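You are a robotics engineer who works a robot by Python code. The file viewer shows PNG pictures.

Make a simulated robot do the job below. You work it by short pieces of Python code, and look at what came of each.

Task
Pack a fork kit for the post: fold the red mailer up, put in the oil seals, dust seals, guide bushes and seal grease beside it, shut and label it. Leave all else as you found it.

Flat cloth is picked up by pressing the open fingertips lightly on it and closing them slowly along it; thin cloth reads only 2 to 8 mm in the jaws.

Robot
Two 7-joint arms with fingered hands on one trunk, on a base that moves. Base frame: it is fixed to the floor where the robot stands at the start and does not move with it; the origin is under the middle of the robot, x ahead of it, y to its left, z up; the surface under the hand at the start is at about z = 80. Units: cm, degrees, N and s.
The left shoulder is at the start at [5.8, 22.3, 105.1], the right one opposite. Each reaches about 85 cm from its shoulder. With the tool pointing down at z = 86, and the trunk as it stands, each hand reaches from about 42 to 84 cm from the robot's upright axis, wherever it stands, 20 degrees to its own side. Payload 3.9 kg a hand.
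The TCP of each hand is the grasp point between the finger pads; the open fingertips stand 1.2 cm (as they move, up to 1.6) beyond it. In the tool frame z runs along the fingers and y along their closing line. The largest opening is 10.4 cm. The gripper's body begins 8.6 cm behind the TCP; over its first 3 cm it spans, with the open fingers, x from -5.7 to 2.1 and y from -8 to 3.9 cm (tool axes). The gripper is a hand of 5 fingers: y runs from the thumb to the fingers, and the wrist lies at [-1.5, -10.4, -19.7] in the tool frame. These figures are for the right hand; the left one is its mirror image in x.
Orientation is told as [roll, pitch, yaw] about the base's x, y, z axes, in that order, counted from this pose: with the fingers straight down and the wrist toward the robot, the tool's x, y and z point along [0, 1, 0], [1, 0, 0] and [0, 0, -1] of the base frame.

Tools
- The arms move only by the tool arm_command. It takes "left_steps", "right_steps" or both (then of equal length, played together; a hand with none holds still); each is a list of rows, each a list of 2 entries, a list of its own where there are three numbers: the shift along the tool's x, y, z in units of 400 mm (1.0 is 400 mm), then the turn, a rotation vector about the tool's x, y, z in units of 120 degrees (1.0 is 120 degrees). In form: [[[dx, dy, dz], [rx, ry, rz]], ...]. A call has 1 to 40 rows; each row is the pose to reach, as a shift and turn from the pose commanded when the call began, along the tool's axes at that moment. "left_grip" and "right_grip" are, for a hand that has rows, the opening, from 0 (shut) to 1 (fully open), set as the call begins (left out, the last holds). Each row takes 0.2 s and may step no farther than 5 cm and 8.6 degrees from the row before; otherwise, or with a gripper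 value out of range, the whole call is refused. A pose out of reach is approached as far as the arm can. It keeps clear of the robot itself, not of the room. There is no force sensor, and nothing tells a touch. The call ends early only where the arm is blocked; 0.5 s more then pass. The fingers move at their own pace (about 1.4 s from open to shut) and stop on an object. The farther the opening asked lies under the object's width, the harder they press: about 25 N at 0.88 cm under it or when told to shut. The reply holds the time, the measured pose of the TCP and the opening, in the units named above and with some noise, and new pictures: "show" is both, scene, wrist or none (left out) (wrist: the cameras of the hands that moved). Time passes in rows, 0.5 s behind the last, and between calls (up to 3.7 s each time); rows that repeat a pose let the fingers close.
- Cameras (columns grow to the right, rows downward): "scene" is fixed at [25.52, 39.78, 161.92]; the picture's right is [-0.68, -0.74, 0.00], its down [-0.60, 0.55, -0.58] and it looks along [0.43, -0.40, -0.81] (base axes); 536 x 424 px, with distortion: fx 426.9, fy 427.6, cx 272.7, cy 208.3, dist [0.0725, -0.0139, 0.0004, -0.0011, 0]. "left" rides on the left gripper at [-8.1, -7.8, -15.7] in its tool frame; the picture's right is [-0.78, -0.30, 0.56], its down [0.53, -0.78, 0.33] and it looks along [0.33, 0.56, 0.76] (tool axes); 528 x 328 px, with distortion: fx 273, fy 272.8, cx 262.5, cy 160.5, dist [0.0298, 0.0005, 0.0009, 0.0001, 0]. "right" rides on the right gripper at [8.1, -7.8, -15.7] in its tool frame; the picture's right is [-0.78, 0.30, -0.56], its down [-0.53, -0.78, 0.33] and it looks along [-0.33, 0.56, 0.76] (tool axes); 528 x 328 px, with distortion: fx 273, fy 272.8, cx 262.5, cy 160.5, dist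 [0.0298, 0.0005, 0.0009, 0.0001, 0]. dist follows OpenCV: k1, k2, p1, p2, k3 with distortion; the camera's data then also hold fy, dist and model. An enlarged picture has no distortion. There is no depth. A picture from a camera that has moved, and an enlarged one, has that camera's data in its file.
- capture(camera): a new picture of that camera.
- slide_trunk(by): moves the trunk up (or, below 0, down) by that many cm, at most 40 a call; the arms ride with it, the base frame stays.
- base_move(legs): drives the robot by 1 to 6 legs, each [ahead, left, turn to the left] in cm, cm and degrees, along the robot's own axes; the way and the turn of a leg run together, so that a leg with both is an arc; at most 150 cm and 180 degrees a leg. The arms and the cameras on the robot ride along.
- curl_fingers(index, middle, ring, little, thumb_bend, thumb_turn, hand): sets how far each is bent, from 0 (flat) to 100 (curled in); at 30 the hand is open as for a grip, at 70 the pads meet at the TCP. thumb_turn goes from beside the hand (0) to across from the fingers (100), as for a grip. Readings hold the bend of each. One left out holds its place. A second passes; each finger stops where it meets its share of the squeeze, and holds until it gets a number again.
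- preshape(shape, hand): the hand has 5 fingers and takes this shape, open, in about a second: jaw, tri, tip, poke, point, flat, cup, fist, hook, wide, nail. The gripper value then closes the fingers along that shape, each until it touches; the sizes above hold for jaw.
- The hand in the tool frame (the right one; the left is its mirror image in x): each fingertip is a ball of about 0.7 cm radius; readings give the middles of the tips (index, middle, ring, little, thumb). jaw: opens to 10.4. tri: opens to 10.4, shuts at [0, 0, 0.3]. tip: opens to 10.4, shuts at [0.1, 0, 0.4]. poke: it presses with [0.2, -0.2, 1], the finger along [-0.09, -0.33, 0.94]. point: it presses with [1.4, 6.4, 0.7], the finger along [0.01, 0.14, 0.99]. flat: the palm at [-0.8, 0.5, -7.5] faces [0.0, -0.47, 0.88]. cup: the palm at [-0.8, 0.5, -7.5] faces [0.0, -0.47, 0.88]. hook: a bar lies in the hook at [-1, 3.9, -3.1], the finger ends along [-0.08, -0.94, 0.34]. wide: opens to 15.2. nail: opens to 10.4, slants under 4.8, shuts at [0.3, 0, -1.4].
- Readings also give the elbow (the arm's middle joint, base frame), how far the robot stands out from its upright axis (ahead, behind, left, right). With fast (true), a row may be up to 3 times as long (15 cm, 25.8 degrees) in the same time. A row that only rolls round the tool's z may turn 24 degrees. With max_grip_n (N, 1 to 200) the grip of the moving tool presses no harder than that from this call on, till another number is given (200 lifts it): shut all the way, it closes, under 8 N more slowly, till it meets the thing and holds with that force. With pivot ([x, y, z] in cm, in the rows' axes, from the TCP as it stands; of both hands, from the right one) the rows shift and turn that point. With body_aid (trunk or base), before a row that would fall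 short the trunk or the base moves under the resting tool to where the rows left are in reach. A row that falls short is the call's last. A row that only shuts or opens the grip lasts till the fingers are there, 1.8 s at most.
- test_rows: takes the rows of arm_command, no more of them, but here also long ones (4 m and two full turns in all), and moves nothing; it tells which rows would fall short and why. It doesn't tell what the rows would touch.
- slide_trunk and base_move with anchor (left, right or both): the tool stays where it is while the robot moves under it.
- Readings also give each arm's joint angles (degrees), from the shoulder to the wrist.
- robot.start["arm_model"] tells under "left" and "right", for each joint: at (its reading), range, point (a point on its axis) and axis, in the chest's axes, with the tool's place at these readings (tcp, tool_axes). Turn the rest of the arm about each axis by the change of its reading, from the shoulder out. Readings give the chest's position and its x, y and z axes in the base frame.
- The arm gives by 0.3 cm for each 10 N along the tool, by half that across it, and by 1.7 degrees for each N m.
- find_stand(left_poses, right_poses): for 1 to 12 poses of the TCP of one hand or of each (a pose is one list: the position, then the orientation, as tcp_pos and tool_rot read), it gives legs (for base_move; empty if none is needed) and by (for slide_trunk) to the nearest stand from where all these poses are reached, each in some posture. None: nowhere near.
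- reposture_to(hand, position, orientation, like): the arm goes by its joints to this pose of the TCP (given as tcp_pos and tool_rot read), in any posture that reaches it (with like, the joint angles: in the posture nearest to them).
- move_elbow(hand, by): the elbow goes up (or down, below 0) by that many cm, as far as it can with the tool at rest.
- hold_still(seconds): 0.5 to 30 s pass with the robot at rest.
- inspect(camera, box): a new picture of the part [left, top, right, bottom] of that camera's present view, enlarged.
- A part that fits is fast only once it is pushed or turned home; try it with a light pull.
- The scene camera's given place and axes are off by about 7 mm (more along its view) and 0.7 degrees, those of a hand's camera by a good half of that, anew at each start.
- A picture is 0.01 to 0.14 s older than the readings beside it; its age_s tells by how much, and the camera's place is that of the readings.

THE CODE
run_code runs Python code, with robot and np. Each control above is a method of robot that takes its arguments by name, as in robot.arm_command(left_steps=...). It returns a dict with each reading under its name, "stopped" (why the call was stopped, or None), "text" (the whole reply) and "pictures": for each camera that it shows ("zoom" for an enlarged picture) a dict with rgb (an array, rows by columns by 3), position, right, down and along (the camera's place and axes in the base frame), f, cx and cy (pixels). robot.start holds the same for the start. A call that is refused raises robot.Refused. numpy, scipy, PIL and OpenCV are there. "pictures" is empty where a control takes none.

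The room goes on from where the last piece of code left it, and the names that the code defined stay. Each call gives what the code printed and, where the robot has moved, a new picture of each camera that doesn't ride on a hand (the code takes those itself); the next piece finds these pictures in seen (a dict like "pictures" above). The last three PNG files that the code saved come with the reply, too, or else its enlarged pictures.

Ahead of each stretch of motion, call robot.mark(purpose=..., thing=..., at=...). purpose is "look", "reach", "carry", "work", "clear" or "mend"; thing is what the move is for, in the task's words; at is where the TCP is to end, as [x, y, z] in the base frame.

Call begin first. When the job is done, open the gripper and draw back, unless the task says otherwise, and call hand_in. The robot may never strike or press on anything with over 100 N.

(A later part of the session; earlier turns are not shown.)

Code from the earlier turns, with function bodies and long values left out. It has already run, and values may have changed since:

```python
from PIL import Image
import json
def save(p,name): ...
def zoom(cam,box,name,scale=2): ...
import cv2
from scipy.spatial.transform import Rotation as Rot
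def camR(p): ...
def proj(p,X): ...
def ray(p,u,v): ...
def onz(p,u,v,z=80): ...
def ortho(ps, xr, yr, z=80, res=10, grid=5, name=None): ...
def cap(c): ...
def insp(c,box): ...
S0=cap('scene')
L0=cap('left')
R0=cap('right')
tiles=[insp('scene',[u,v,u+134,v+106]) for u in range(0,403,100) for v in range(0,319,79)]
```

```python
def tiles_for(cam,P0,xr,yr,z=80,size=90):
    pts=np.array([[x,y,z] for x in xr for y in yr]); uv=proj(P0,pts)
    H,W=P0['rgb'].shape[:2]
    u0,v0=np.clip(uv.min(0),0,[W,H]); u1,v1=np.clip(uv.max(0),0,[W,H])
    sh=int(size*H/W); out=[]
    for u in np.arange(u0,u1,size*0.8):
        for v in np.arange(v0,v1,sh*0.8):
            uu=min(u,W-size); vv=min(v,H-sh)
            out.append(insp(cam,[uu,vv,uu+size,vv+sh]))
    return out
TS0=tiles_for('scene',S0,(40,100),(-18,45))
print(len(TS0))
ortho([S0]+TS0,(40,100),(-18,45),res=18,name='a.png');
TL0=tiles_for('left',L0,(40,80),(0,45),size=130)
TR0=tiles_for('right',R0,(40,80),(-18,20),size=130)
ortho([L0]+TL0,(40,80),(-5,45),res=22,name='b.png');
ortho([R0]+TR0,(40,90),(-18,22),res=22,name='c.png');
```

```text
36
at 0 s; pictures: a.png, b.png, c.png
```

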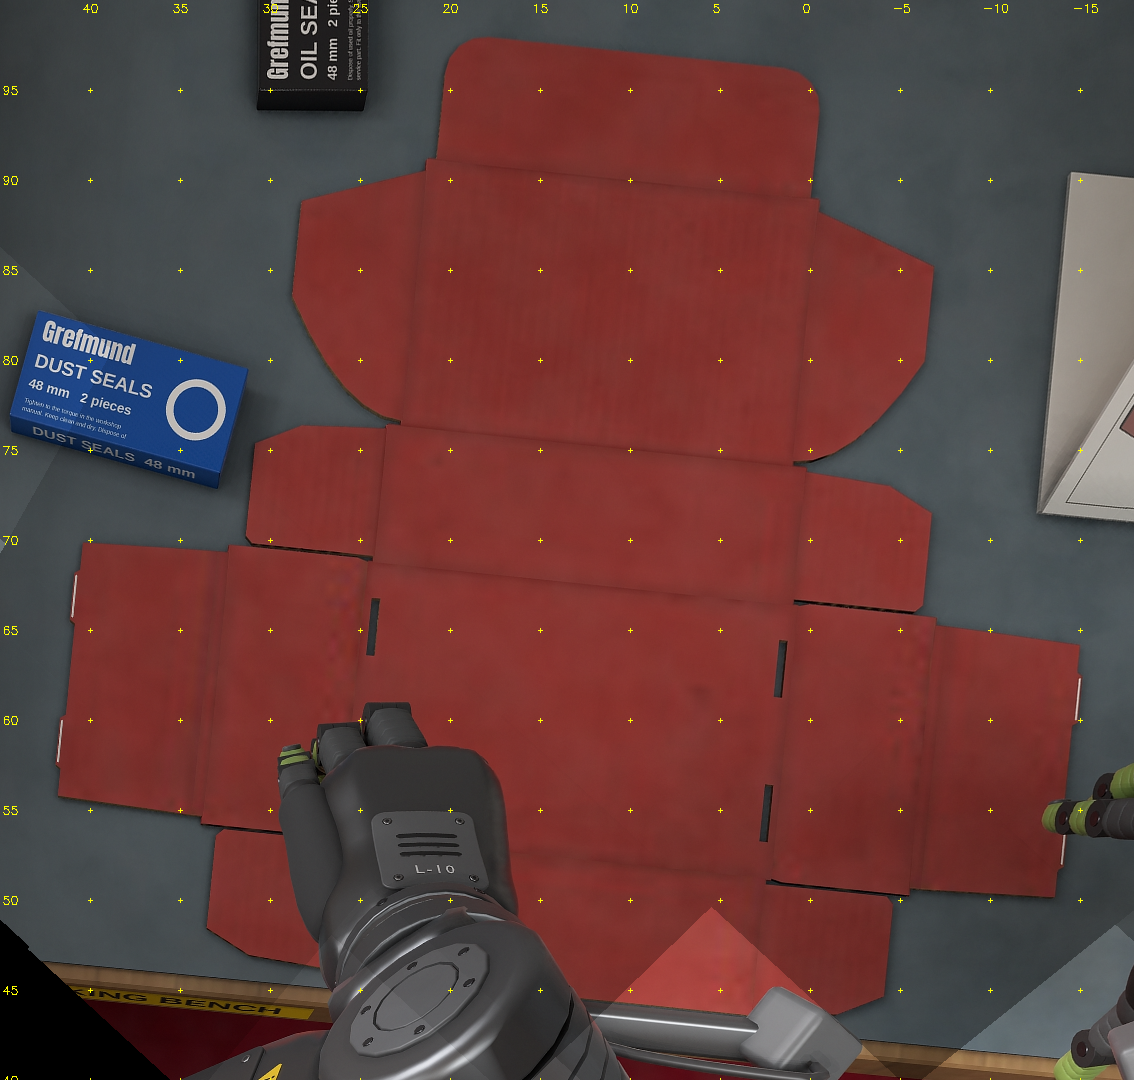

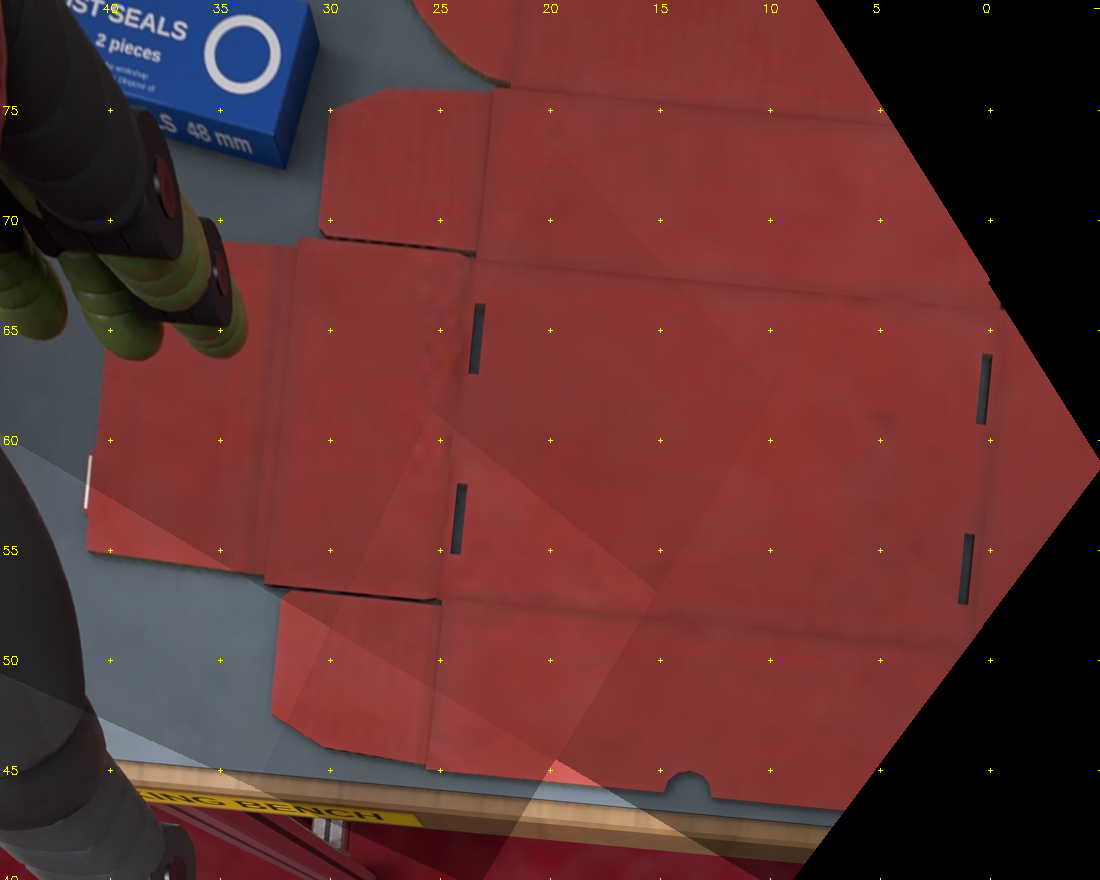

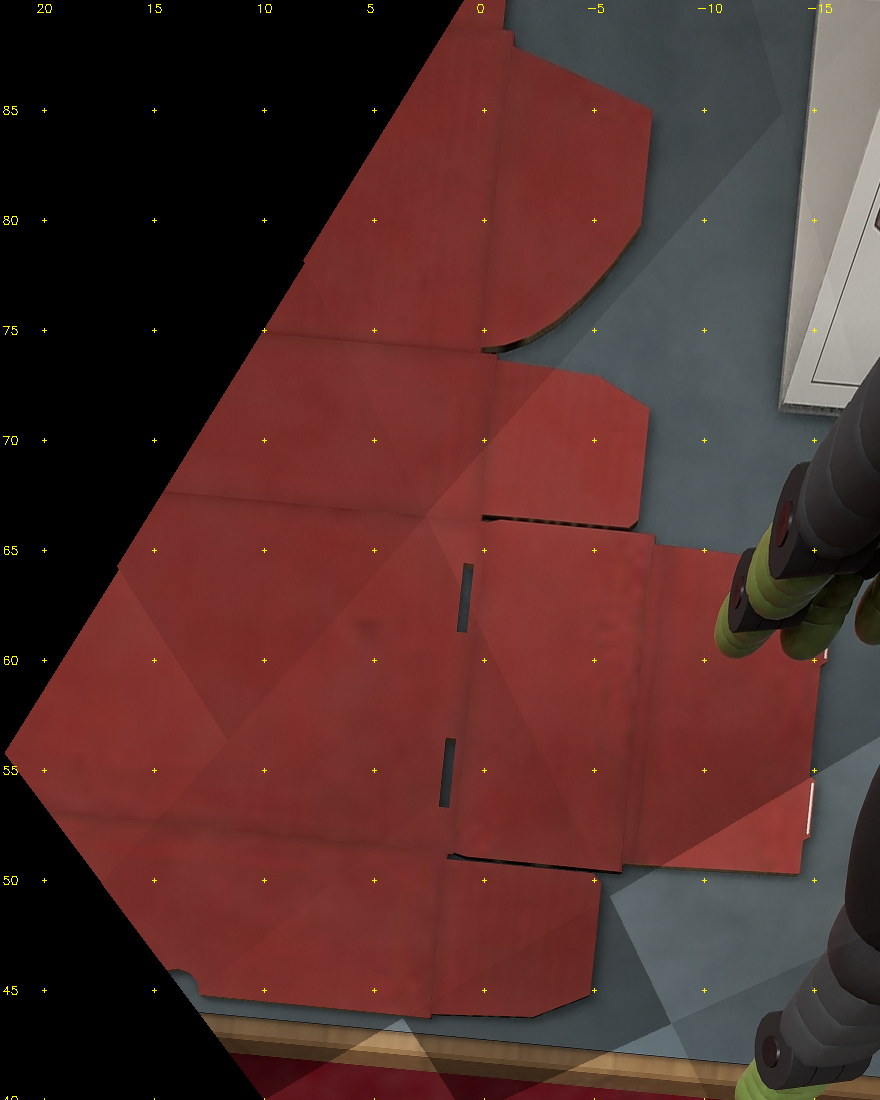

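```python
print(json.dumps(robot.start['arm_model'],default=lambda o:np.asarray(o).tolist()))
zoom('right',[195,260,283,316],'a.png')
zoom('scene',[345,185,435,260],'b.png')
zoom('scene',[340,300,536,424],'c.png')
```

```text
{"left": {"at": [78.53, 56.83, -25.77, 128.73, 73.5, -114.9, 51.45], "range": [[-66.0, 170.0], [-23.0, 147.0], [-147.0, 147.0], [2.0, 144.0], [-164.0, 164.0], [-115.0, 115.0], [-172.0, 172.0]], "point": [[3.88, 15.25, -0.34], [3.88, 22.2, -0.33], [9.15, 30.43, -1.38], [22.51, 49.15, -2.22], [24.8, 43.29, 5.4], [26.48, 28.69, 19.78], [30.48, 28.69, 16.01]], "axis": [[0.0002, -1.0, -0.001], [0.1972, -0.0009, 0.9804], [-0.5362, -0.8373, 0.107], [0.6534, -0.492, -0.5754], [-0.0814, 0.71, -0.6995], [-0.5361, -0.6228, -0.5698], [-0.7279, -0.0009, 0.6857]], "slides": [false, false, false, false, false, false, false], "tcp": [40.1, 27.21, 2.1], "tool_axes": [[-0.0003, 1.0, 0.001], [0.9857, 0.0001, 0.1687], [0.1687, 0.001, -0.9857]]}, "right": {"at": [95.57, 27.25, -67.03, 126.39, -119.51, 111.12, -93.97], "range": [[-66.0, 170.0], [-23.0, 147.0], [-147.0, 147.0], [2.0, 144.0], [-164.0, 164.0], [-115.0, 115.0], [-172.0, 172.0]], "point": [[3.88, -15.46, -0.37], [3.88, -22.41, -0.38], [12.58, -26.91, 0.48], [33.63, -35.77, 3.35], [33.39, -26.54, 6.85], [28.9, -7.41, 12.92], [32.91, -7.4, 9.14]], "axis": [[0.0002, -1.0, -0.001], [0.0988, 0.001, -0.9951], [0.8847, -0.4579, 0.0873], [-0.2687, -0.3478, 0.8982], [-0.2183, 0.9303, 0.2949], [-0.6841, 0.0696, -0.7261], [0.7279, 0.0009, -0.6857]], "slides": [false, false, false, false, false, false, false], "tcp": [42.53, -5.89, -4.76], "tool_axes": [[-0.0004, 1.0, 0.0009], [0.9857, 0.0002, 0.1687], [0.1687, 0.001, -0.9857]]}}
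at 0 s; pictures: a.png, b.png, c.png
```

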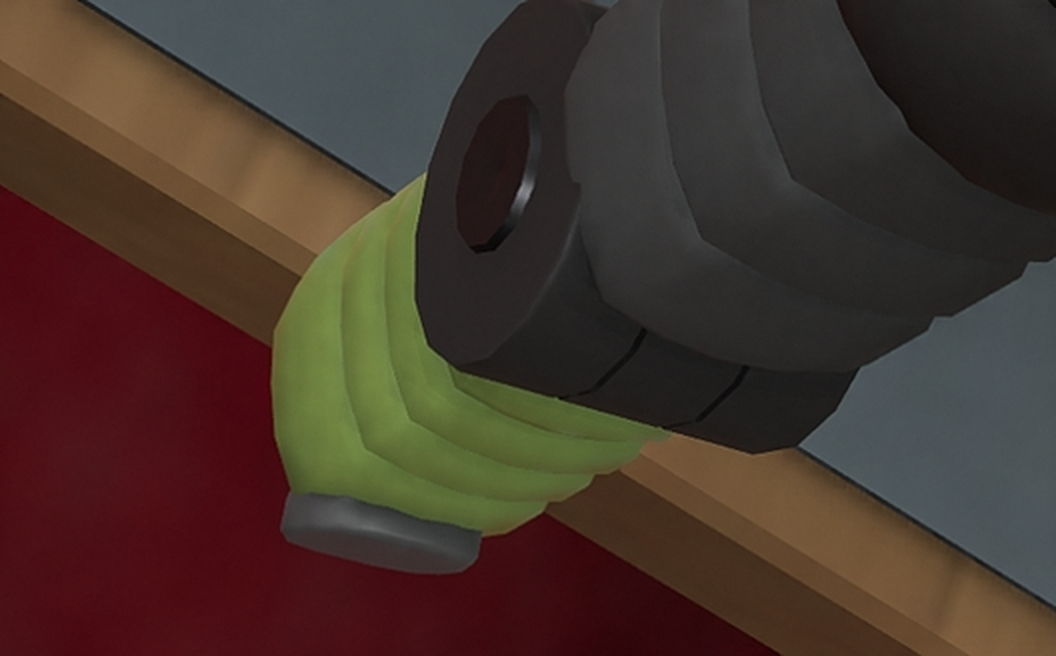

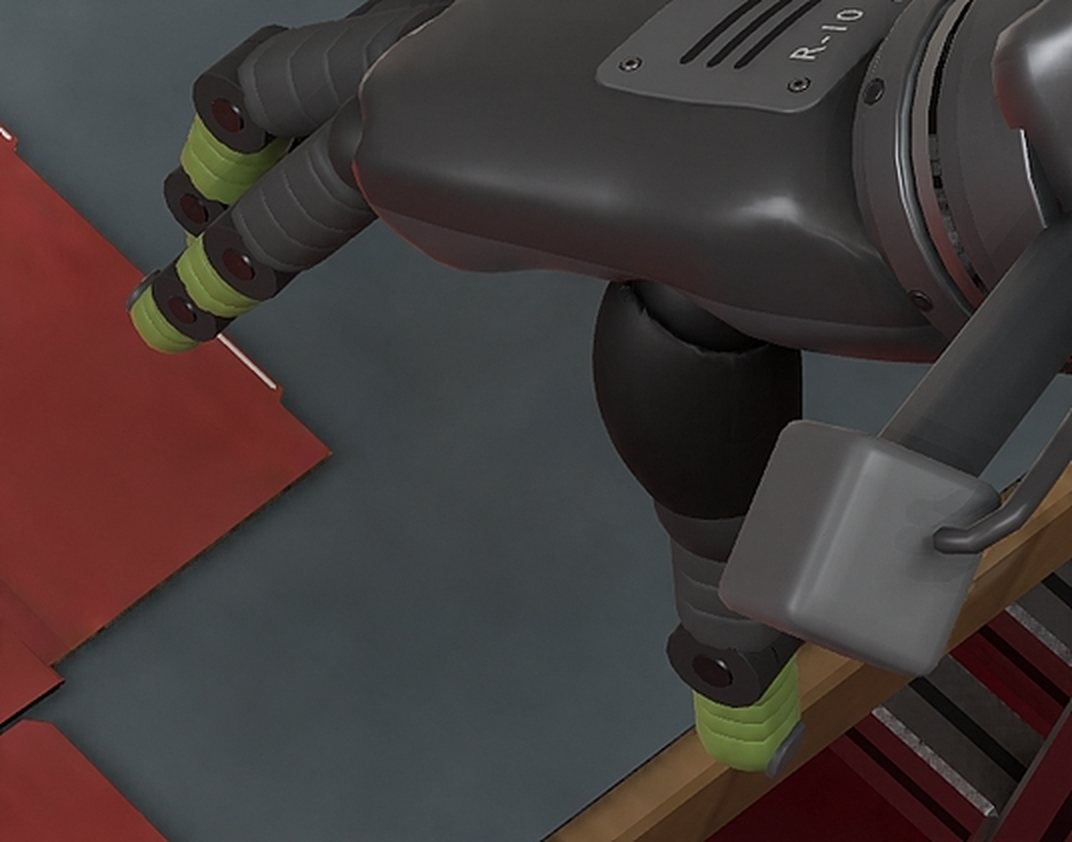

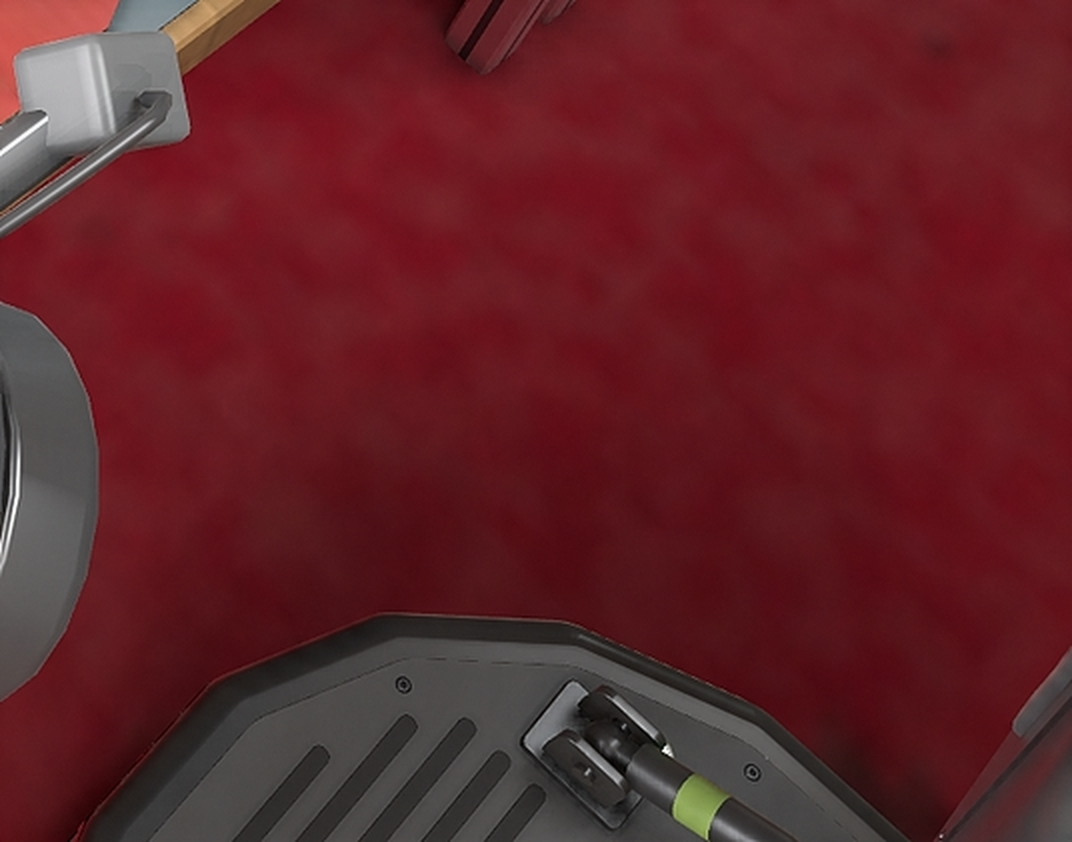

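```python
from scipy.optimize import least_squares
from scipy.spatial.transform import Slerp
np.set_printoptions(precision=2,suppress=True,linewidth=160)
R0m=np.array([[0,1,0],[1,0,0],[0,0,-1.]]).T
def rpy2R(r): return Rot.from_euler('xyz',r,degrees=True).as_matrix()@R0m
def R2rpy(R): return Rot.from_matrix(R@R0m.T).as_euler('xyz',degrees=True)
def rv(ax,deg): ax=np.asarray(ax,float); return Rot.from_rotvec(ax/np.linalg.norm(ax)*np.radians(deg)).as_matrix()
AM=robot.start['arm_model']
def fk(h,q):
    m=AM[h]; R=np.eye(3); t=np.zeros(3); pts=[]
    for i in range(7):
        p=np.array(m['point'][i]); pts.append(R@p+t)
        Ri=rv(m['axis'][i],q[i]-m['at'][i]); t=R@(p-Ri@p)+t; R=R@Ri
    T=np.array(m['tool_axes']).T; U,_,Vt=np.linalg.svd(T)
    return R@np.array(m['tcp'])+t, R@(U@Vt), np.array(pts)
last=robot.start
def chest(r=None):
    r=r or last; A=np.array(r['chest axes']).T; U,_,Vt=np.linalg.svd(A); return np.array(r['chest position']),U@Vt
def ik(h,p,R,q0=None,ch=None,w=0.02):
    cp,cR=ch or chest(); q0=np.array(last[h+'_joint angles'] if q0 is None else q0,float)
    rg=np.array(AM[h]['range']); pl=cR.T@(np.asarray(p)-cp); Rl=cR.T@R
    def f(q):
        a,b,_=fk(h,q); return np.r_[a-pl,Rot.from_matrix(b@Rl.T).as_rotvec()*25,w*0.1*(q-q0),0.02*np.maximum(0,q-(rg[:,1]-12)),0.02*np.maximum(0,rg[:,0]+12-q)]
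    s=least_squares(f,np.clip(q0,rg[:,0]+.01,rg[:,1]-.01),bounds=(rg[:,0],rg[:,1]),xtol=1e-5,ftol=1e-5)
    return s.x,np.linalg.norm(s.fun[:6]),(fk(h,s.x)[2]@cR.T+cp)
for h in ['left','right']:
    a,b,_=fk(h,last[h+'_joint angles']); cp,cR=chest(); print(cR@a+cp,R2rpy(cR@b))
cp,cR=chest()
for dz in [0,10,18]:
    print('dz',dz)
    for h,p,r in [('left',[63,24,81],[0,0,-95]),('left',[63,24,81],[0,0,-50]),('right',[47,9,81],[0,0,-5]),('right',[58,8,86],[0,0,-5]),('right',[88,3,81],[0,0,0]),('right',[88,0,81],[0,0,85]),('right',[57,-12,81],[0,0,85]),('right',[57,-12,81],[0,0,-95]),('left',[62,40,81],[0,0,-95]),('left',[62,40,81],[0,0,85]),('left',[62,22,90],[0,0,-5])]:
        q,e,pts=ik(h,p,rpy2R(r),ch=(cp+[0,0,dz],cR)); print(h,p,r,q.round(0),round(e,2),pts[3].round(0))
```

```text
[ 41.81  27.32 101.39] [ 0.02  0.04 -0.05]
[43.06 -5.8  94.32] [ 0.02 -0.07  0.01]
dz 0
left [63, 24, 81] [0, 0, -95] [  81.   22.  -35.   37.   78. -101.  -87.] 0.01 [35. 33. 97.]
left [63, 24, 81] [0, 0, -50] [ 66.  35. -36.  73.  72. -78. -31.] 0.0 [30. 40. 92.]
right [47, 9, 81] [0, 0, -5] [  86.    3.  -85.  100. -140.  102.  -85.] 0.0 [ 38. -22.  98.]
right [58, 8, 86] [0, 0, -5] [  93.    2.  -80.   79. -135.   91. -102.] 0.0 [ 38. -21. 102.]
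right [88, 3, 81] [0, 0, 0] [  94.  -14.  -97.    7. -106.   38. -147.] 10.42 [ 37. -12. 102.]
right [88, 0, 81] [0, 0, 85] [  98.   -4. -147.   10. -164.  -50.  -94.] 16.22 [ 38. -19. 102.]
right [57, -12, 81] [0, 0, 85] [ 129.   28. -147.  106. -100.    4. -172.] 10.29 [ 32. -37. 118.]
right [57, -12, 81] [0, 0, -95] [ 109.    6. -115.   66.  -89.  104.  -30.] 0.0 [ 38. -24. 109.]
left [62, 40, 81] [0, 0, -95] [  92.   28.  -44.    8.   80. -103. -114.] 1.54 [ 35.  37. 103.]
left [62, 40, 81] [0, 0, 85] [  87.   39.  -76.   68.   44. -105.  106.] 0.0 [ 32.  42. 100.]
left [62, 22, 90] [0, 0, -5] [ 76.  38. -45.  93.  49. -88.  32.] 0.0 [31. 41. 96.]
dz 10
left [63, 24, 81] [0, 0, -95] [  77.   17.  -34.   23.   75.  -92. -100.] 0.01 [ 35.  31. 104.]
left [63, 24, 81] [0, 0, -50] [ 59.  33. -37.  67.  71. -68. -38.] 0.0 [28. 39. 98.]
right [47, 9, 81] [0, 0, -5] [  77.    3.  -93.   94. -150.   93.  -83.] 0.0 [ 36. -22. 102.]
right [58, 8, 86] [0, 0, -5] [  84.    1.  -86.   76. -142.   83.  -99.] 0.0 [ 37. -21. 106.]
right [88, 3, 81] [0, 0, 0] [  86.  -14.  -91.    7. -119.   31. -142.] 11.87 [ 36. -12. 107.]
right [88, 0, 81] [0, 0, 85] [  90.   -5. -147.   10. -164.  -44.  -99.] 17.23 [ 38. -18. 108.]
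right [57, -12, 81] [0, 0, 85] [ 110.   23. -147.   73. -164.  -34. -113.] 4.22 [ 36. -34. 119.]
right [57, -12, 81] [0, 0, -95] [  92.    6. -105.   59. -107.  104.  -30.] 0.0 [ 38. -24. 110.]
left [62, 40, 81] [0, 0, -95] [  84.   28.  -62.    8.  101.  -93. -119.] 2.59 [ 35.  36. 108.]
left [62, 40, 81] [0, 0, 85] [  68.   32.  -54.   61.   23. -100.  101.] 0.0 [ 31.  38. 101.]
left [62, 22, 90] [0, 0, -5] [ 65.  39. -48.  93.  43. -77.  34.] 0.0 [ 28.  42. 101.]
dz 18
left [63, 24, 81] [0, 0, -95] [  76.   13.  -42.    8.   82.  -82. -111.] 1.32 [ 36.  28. 112.]
left [63, 24, 81] [0, 0, -50] [ 55.  29. -38.  57.  71. -60. -47.] 0.0 [ 28.  37. 104.]
right [47, 9, 81] [0, 0, -5] [  74.    1. -103.   86. -152.   83.  -77.] 0.0 [ 35. -21. 109.]
right [58, 8, 86] [0, 0, -5] [  77.   -0.  -90.   69. -148.   75.  -96.] 0.0 [ 36. -20. 111.]
right [88, 3, 81] [0, 0, 0] [  78.  -14.  -72.    7. -143.   27. -139.] 13.91 [ 35. -13. 112.]
right [88, 0, 81] [0, 0, 85] [  84.   -5. -147.    9. -164.  -39. -103.] 18.79 [ 37. -18. 113.]
right [57, -12, 81] [0, 0, 85] [  99.   19. -147.   63. -164.  -35. -115.] 2.71 [ 37. -32. 121.]
right [57, -12, 81] [0, 0, -95] [  76.    2.  -90.   48. -130.  104.  -37.] 0.0 [ 36. -22. 110.]
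left [62, 40, 81] [0, 0, -95] [  78.   27.  -80.    8.  121.  -83. -123.] 4.22 [ 34.  36. 112.]
left [62, 40, 81] [0, 0, 85] [ 64.  28. -57.  50.  21. -89. 104.] 0.0 [ 31.  36. 107.]
left [62, 22, 90] [0, 0, -5] [ 58.  37. -50.  88.  37. -67.  34.] 0.0 [ 27.  41. 106.]
at 0 s; pictures: none, as the robot has not moved
```

```python
zoom('scene',[0,250,200,424],'a.png')
zoom('left',[0,0,264,164],'b.png')
zoom('left',[100,200,400,328],'c.png')
# cabinet top edge: plane from scene line, rays from left cam
o1,w1=ray(S0,2,322); _,w2=ray(S0,42,422); n=np.cross(w1,w2)
for uv in [(144,27),(145,90)]:
    o,w=ray(L0,*uv); t=(o1-o)@n/(w@n); print(o+t*w)
print(onz(S0,428,283,0), onz(S0,410,390,15), onz(S0,410,390,25), onz(S0,445,391,20),onz(S0,378,403,20))
```

```text
[116.68  51.08  89.15]
[91.47 53.58 88.85]
[ 40.35 -60.63   0.  ] [ 20.98 -15.81  15.  ] [ 21.29 -12.02  25.  ] [ 13.87 -21.67  20.  ] [25.39 -3.68 20.  ]
at 0 s; pictures: a.png, b.png, c.png
```

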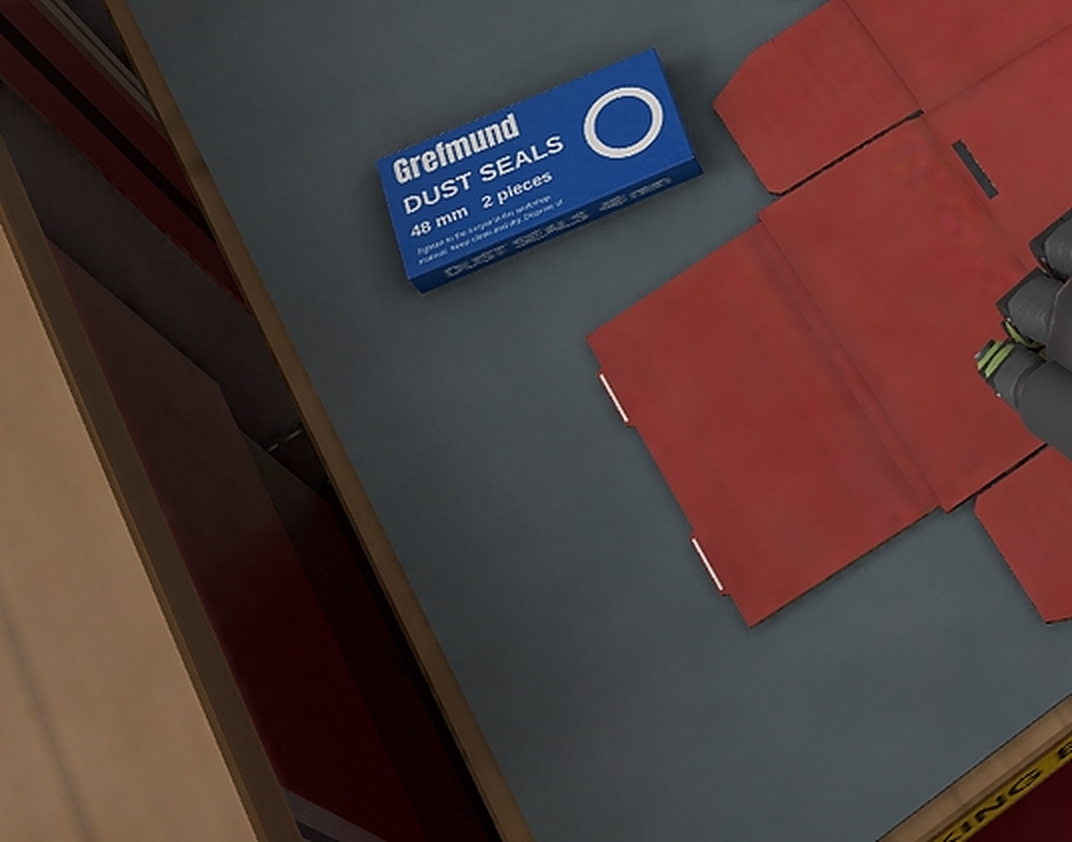

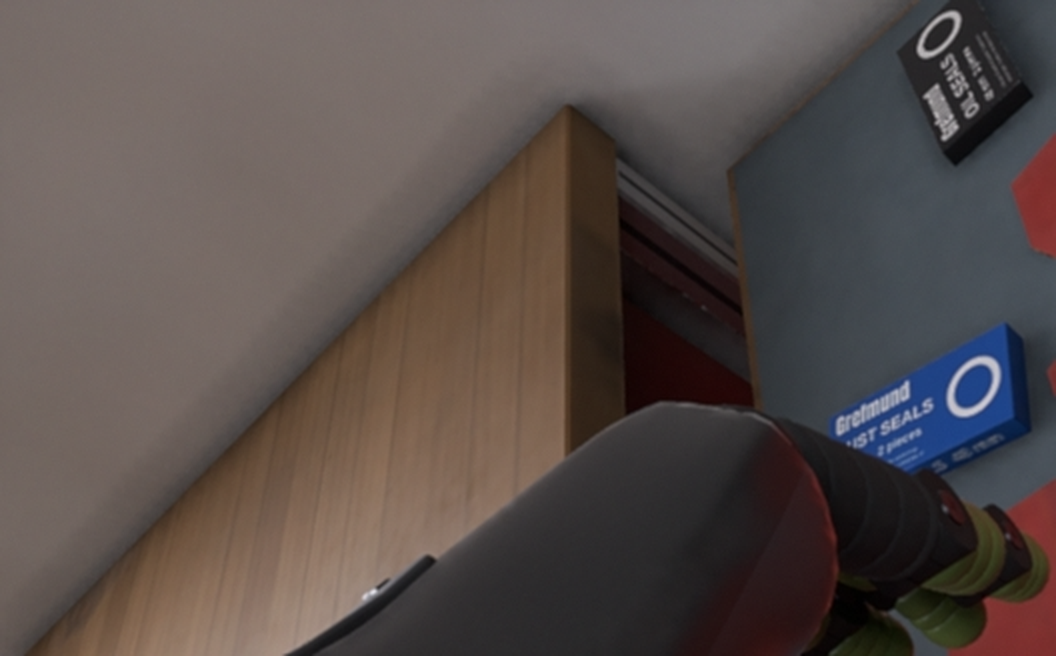

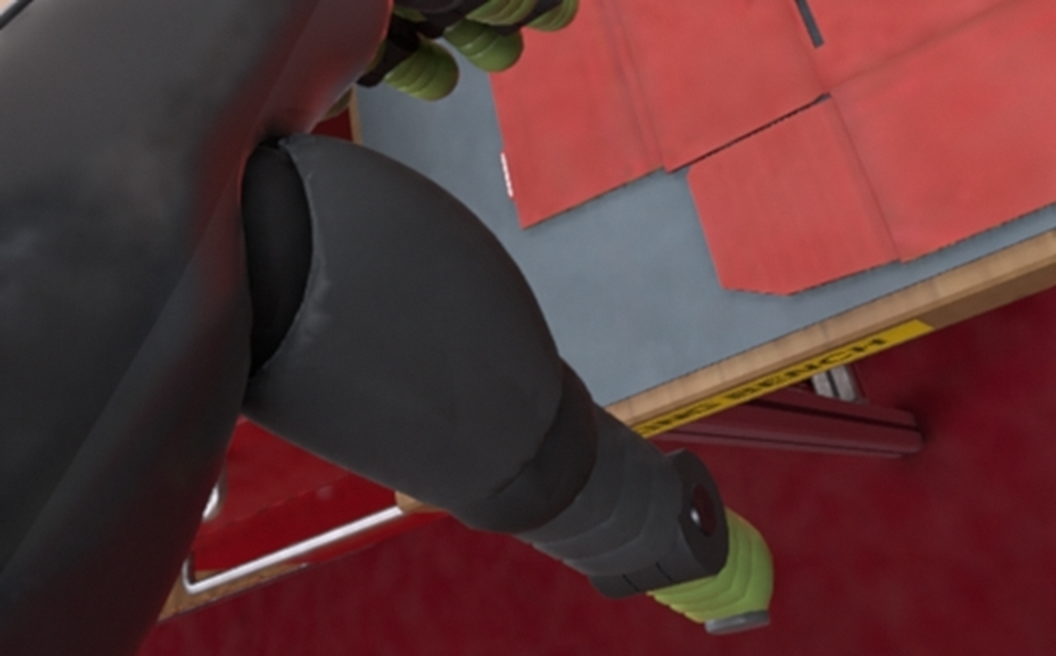

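```python
HS=['left','right']
cmd={}
def meas(h,r=None):
    r=r or last; return np.array(r[h+'_tcp_pos'],float),rpy2R(r[h+'_tool_rot'])
def sync(hs=HS):
    for h in hs: cmd[h]=meas(h)
def upd(r):
    global last
    d=dict(last); d.update({k:v for k,v in r.items() if k!='pictures'}); last=d
    if r.get('stopped'): print('STOPPED:',r['stopped'])
    return r
def tipsW(h,r=None):
    r=r or last; p,R=meas(h,r); return np.array(r[h+'_fingertips'])@R.T+p
def st(hs=HS):
    for h in hs:
        p,R=meas(h); print(h,p,np.array(last[h+'_tool_rot']),'err',p-cmd[h][0],'open',last[h+'_opening'],'q',np.array(last[h+'_joint angles']).round(0))
VIEWS=[]
def snap(cams=('scene','left','right')):
    d={c:cap(c) for c in cams}; d['r']=dict(last); VIEWS.append(d); return d
VIEWS.append(dict(scene=S0,left=L0,right=R0,r=dict(last)))
robot.mark(purpose='reach',thing='red mailer',at=[45,8,94])
r=upd(robot.base_move(legs=[[0,14,-5.5]])); sync(); print(r['text'])
V=snap(); save(V['left'],'b.png'); save(V['right'],'c.png')
```

```text
clock: 1.8
left_tcp_pos: [45.16, 37.58, 101.62]
left_tool_rot: [-0.2, 0.1, -5.3]
left_opening: 10.37
left_shape: jaw
left_bend: [30.0, 30.0, 30.0, 30.0, 30.0, 97.0]
left_fingertips: [[-0.63, 5.78, 0.31], [1.12, 5.9, 0.44], [2.82, 6.01, 0.05], [4.32, 5.69, -1.92], [0.01, -5.88, 0.25]]
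left_joint angles: [78.6, 56.8, -25.8, 128.7, 73.6, -114.9, 51.5]
left_elbow: [29.19, 61.18, 100.01]
right_tcp_pos: [43.25, 4.45, 94.48]
right_tool_rot: [-0.2, 0.0, -5.5]
right_opening: 10.36
right_shape: jaw
right_bend: [30.0, 30.0, 30.0, 30.0, 30.0, 97.0]
right_fingertips: [[0.66, 5.83, 0.28], [-1.11, 5.9, 0.39], [-2.79, 5.9, 0.02], [-4.32, 5.72, -1.89], [-0.02, -5.9, 0.22]]
right_joint angles: [95.6, 27.2, -67.1, 126.4, -119.4, 111.2, -93.9]
right_elbow: [33.28, -24.9, 103.82]
trunk travel left (down, up): [-17.5, 21.6]
robot x, y, heading: [0.73, 14.36, -5.5]
stands out: [50.9, 42.4, 57.4, 42.5]
chest position: [2.59, 14.15, 106.12]
chest axes: [[0.9814, -0.0924, -0.1681], [0.0935, 0.9956, -0.0018], [0.1676, -0.014, 0.9858]]
at 2 s; pictures: scene, b.png, c.png
```

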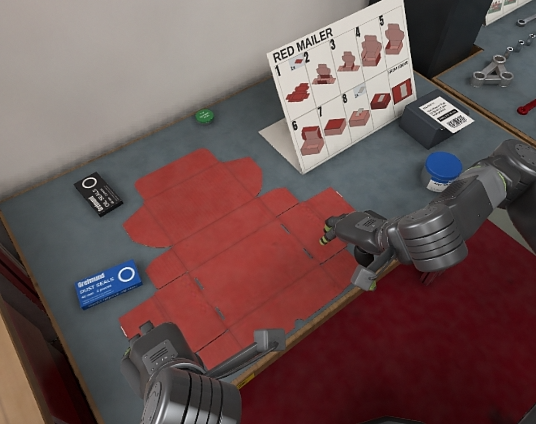

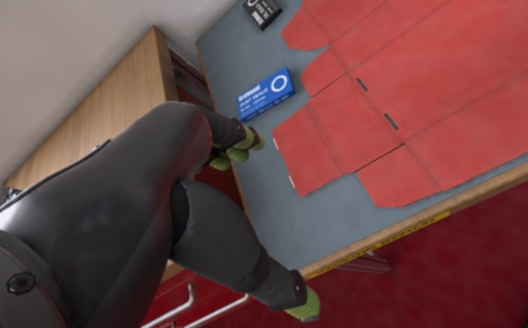

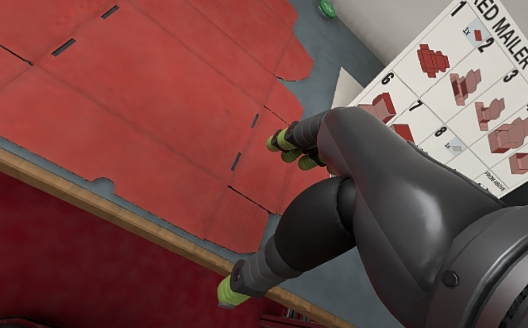

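```python
zoom('right',[280,0,440,110],'a.png')
S1,L1,R1=V['scene'],V['left'],V['right']
TS1=tiles_for('scene',S1,(40,100),(-18,45))
TL1=tiles_for('left',L1,(40,95),(5,45),size=130)
TR1=tiles_for('right',R1,(40,100),(-18,30),size=130)
ortho([L1]+TL1,(40,95),(0,50),res=20,name='b.png');
ortho([R1]+TR1,(40,100),(-18,32),res=20,name='c.png');
```

```text
at 2 s; pictures: a.png, b.png, c.png
```

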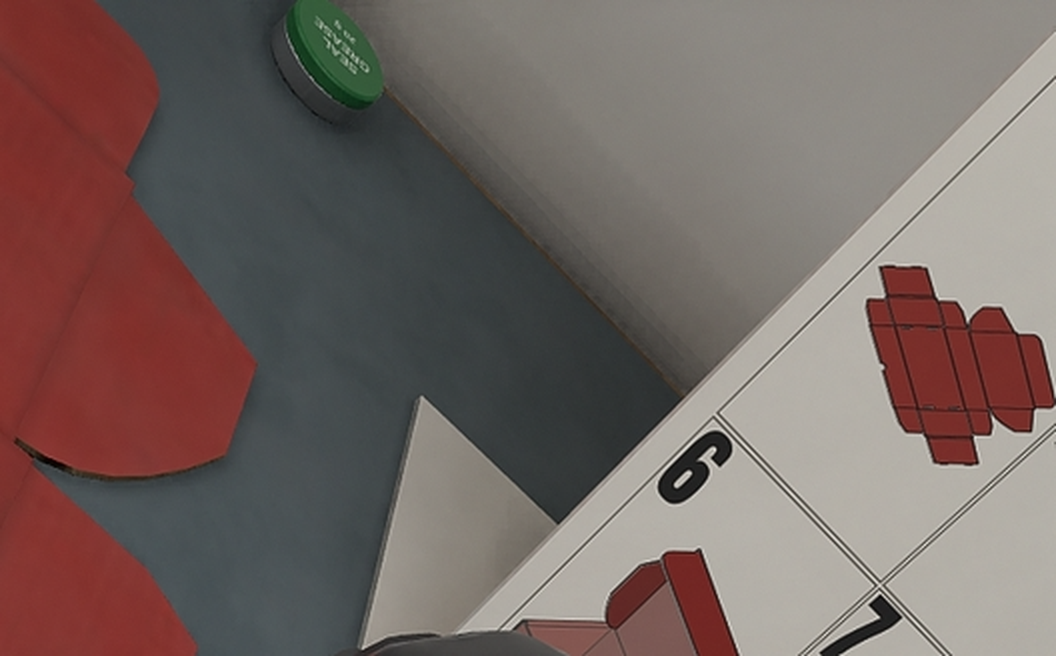

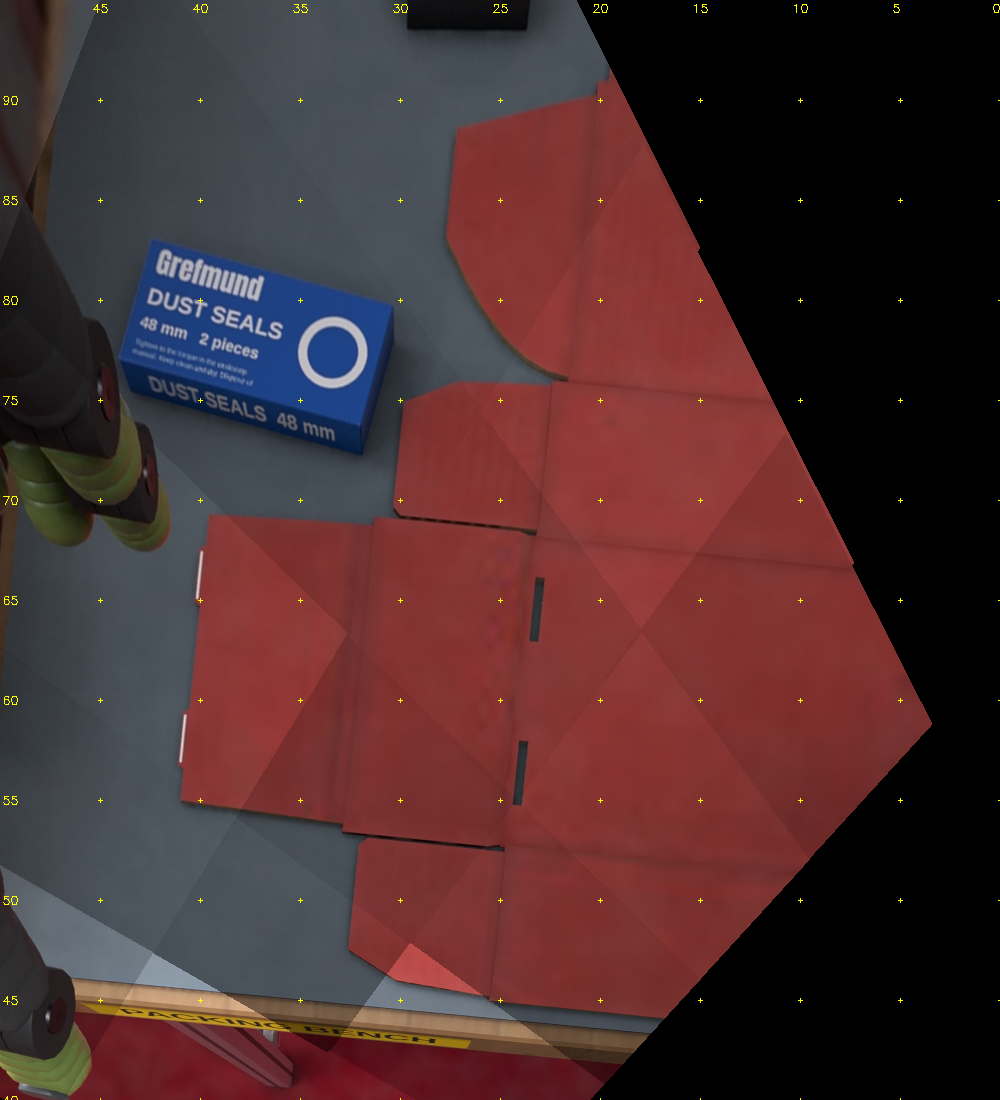

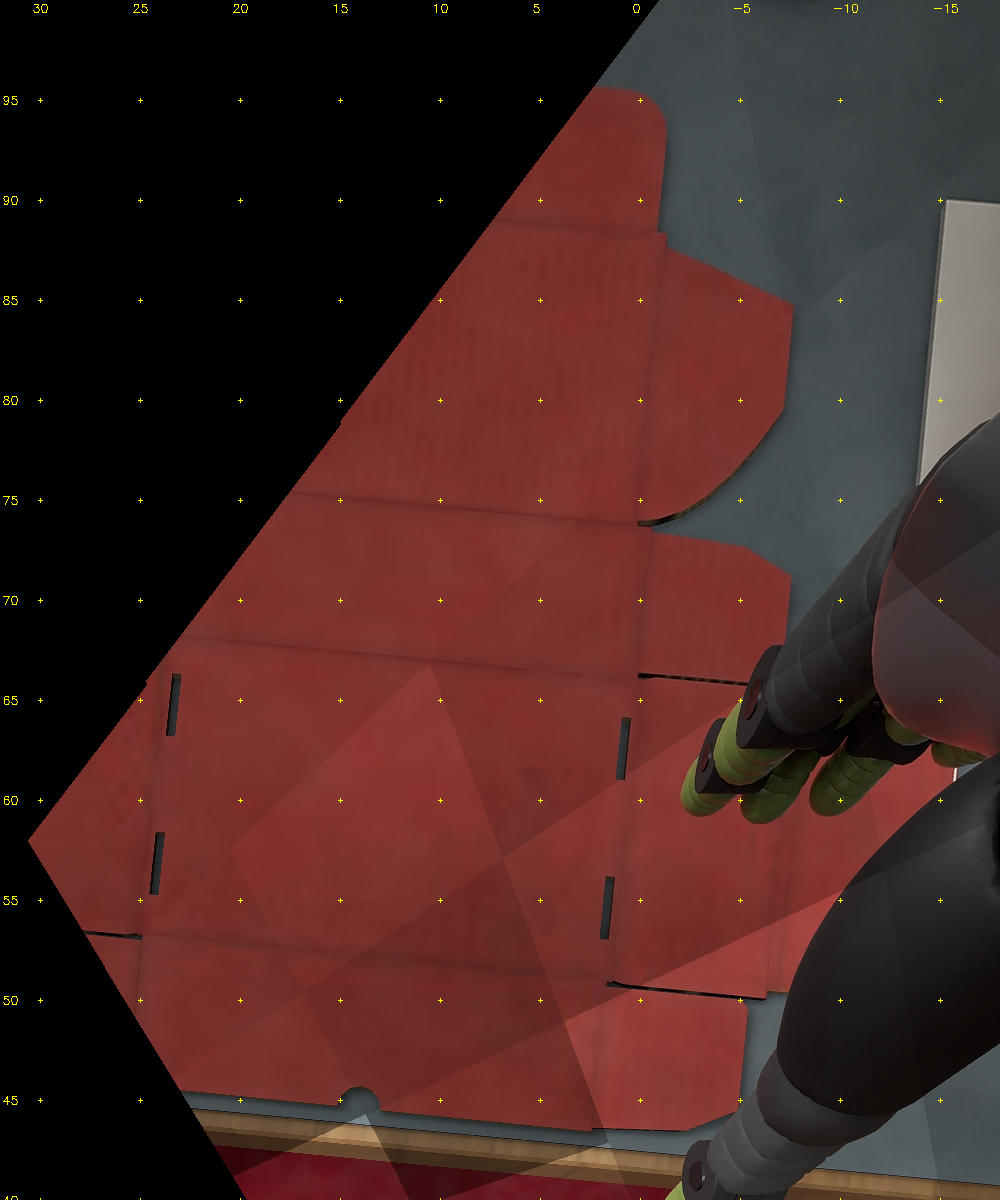

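```python
def o2obs(P,x0,y0,res,uv,z=80): return proj(P,[x0-uv[1]/res,y0-uv[0]/res,z])[0]
OBS=[] # (cam,pic,feature,uv)
def add(cam,P,x0,y0,res,d):
    for k,uv in d.items(): OBS.append((cam,P,k,o2obs(P,x0,y0,res,uv)))
add('scene',S0,100,45,18,{1:(373,627),2:(780.5,669),3:(766,813),4:(934,266),5:(819,200),6:(1056,897),7:(57,795),8:(386,425),12:(884,996),13:(206,927),15:(301,200),16:(83,544)})
add('left',L0,80,45,22,{1:(477,339),2:(984,389),3:(966.5,569),7:(87,550),8:(493,86),11:(712,797),13:(271,713),14:(459,519)})
add('right',R0,90,22,22,{2:(465,598),3:(447.5,773),4:(652,110),5:(514,32),6:(800,874),11:(200,995),12:(591,994)})
add('left',L1,95,50,20,{1:(537,609),14:(520.5,773),7:(181,800),8:(553,381),13:(348,949),15:(457,128),16:(209,515)})
add('right',R1,100,32,20,{1:(174,705),14:(157,863),2:(623,748),3:(607.5,908),4:(794,304),5:(666,233),11:(380,1110),12:(739,1110)})
CORR={c:np.zeros(6) for c in ['scene','left','right']}
def fix(P,c6):
    Q=dict(P); R=camR(P); Q['position']=np.asarray(P['position'])+R.T@c6[:3]
    R2=Rot.from_rotvec(np.radians(c6[3:])).as_matrix()@R; Q['right'],Q['down'],Q['along']=R2; return Q
KNOWN=[] # (cam,pic,X,uv,sigma_cm)
def BA():
    fs=sorted({o[2] for o in OBS}); pics=[]
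    for o in OBS:
        if o[0]!='scene' and not any(o[1] is p for p in pics): pics.append(o[1])
    X0=np.array([next(onz(o[1],*o[3])[:2] for o in OBS if o[2]==f) for f in fs])
    cs=['scene','left','right']
    def f(x):
        C=dict(zip(cs,x[:18].reshape(3,6))); z=x[18]; X=x[19:19+2*len(fs)].reshape(-1,2); N=x[19+2*len(fs):].reshape(-1,6); r=[]
        for c,P,k,uv in OBS:
            c6=C[c]+(0 if c=='scene' else N[[p is P for p in pics].index(True)])
            Xk=np.r_[X[fs.index(k)],z]; d=np.linalg.norm(Xk-P['position'])
            r+=list((proj(fix(P,c6),Xk)[0]-uv)/P['f']*d/0.05)
        for c,P,Xk,uv,s in KNOWN:
            d=np.linalg.norm(Xk-P['position']); r+=list((proj(fix(P,C[c]),Xk)[0]-uv)/P['f']*d/s)
        r+=list(C['scene']/np.array([.45,.45,.8,.45,.45,.45]))+list(C['left']/0.25)+list(C['right']/0.25)+list((N/0.07).ravel())+[(z-ZP[0])/ZP[1]]
        return np.array(r)
    s=least_squares(f,np.r_[np.zeros(18),80.2,X0.ravel(),np.zeros(6*len(pics))])
    cov=np.linalg.inv(s.jac.T@s.jac)
    for c,v in zip(cs,s.x[:18].reshape(3,6)): CORR[c]=v; print(c,v)
    print('z',s.x[18],cov[18,18]**.5,'rms',np.sqrt(np.mean(s.fun**2)),'xy sd',np.sqrt(np.diag(cov))[19:21])
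    return dict(zip(fs,s.x[19:19+2*len(fs)].reshape(-1,2))),s.x[18]
ZP=[80.2,1.0]
FX,ZB=BA(); print(FX)
def overlay(cam,P,pts,name,box=None,scale=2,rad=0.7,m=25):
    uv=proj(fix(P,CORR[cam]),pts)
    if box is None: box=[max(0,uv[:,0].min()-m),max(0,uv[:,1].min()-m),min(P['rgb'].shape[1],uv[:,0].max()+m),min(P['rgb'].shape[0],uv[:,1].max()+m)]
    Z=insp(cam,box); Zf=fix(Z,CORR[cam]) if False else zfix(Z,P,cam)
    im=cv2.resize(np.asarray(Z['rgb']).astype('uint8'),None,fx=scale,fy=scale,interpolation=cv2.INTER_CUBIC)
    for X,u in zip(pts,proj(Zf,pts)):
        c=(int((u[0]+.5)*scale),int((u[1]+.5)*scale)); d=np.linalg.norm(X-Zf['position'])
        cv2.circle(im,c,2,(255,255,0),-1)
        if rad: cv2.circle(im,c,int(rad/d*Z['f']*scale),(255,255,0),1)
    Image.fromarray(im).save(name); return Z
def zfix(Z,P,cam): return fix(Z,CORR[cam])
Zs=overlay('scene',S1,tipsW('right'),'a.png'); Zr=overlay('right',R1,tipsW('right'),'b.png'); Zl=overlay('left',L1,tipsW('left'),'c.png')
```

```text
scene [ 0.54 -0.02  0.   -0.09 -0.12  0.19]
left [-0.18 -0.21  0.71  0.18  0.1  -0.03]
right [ 0.08  0.28 -0.57 -0.25  0.23 -0.03]
z 80.24111283219204 0.2909628161312715 rms 0.549674834516176 xy sd [0.26 0.21]
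{1: array([64.62, 23.66]), 2: array([62.39,  1.06]), 3: array([54.37,  1.82]), 4: array([84.74, -7.44]), 5: array([88.36, -1.06]), 6: array([ 49.77, -14.28]), 7: array([55.25, 41.14]), 8: array([75.84, 22.94]), 11: array([44.2 , 13.16]), 12: array([44.25, -4.77]), 13: array([47.96, 32.89]), 14: array([56.61, 24.46]), 15: array([88.23, 27.68]), 16: array([69.19, 39.75])}
at 2 s; pictures: a.png, b.png, c.png
```

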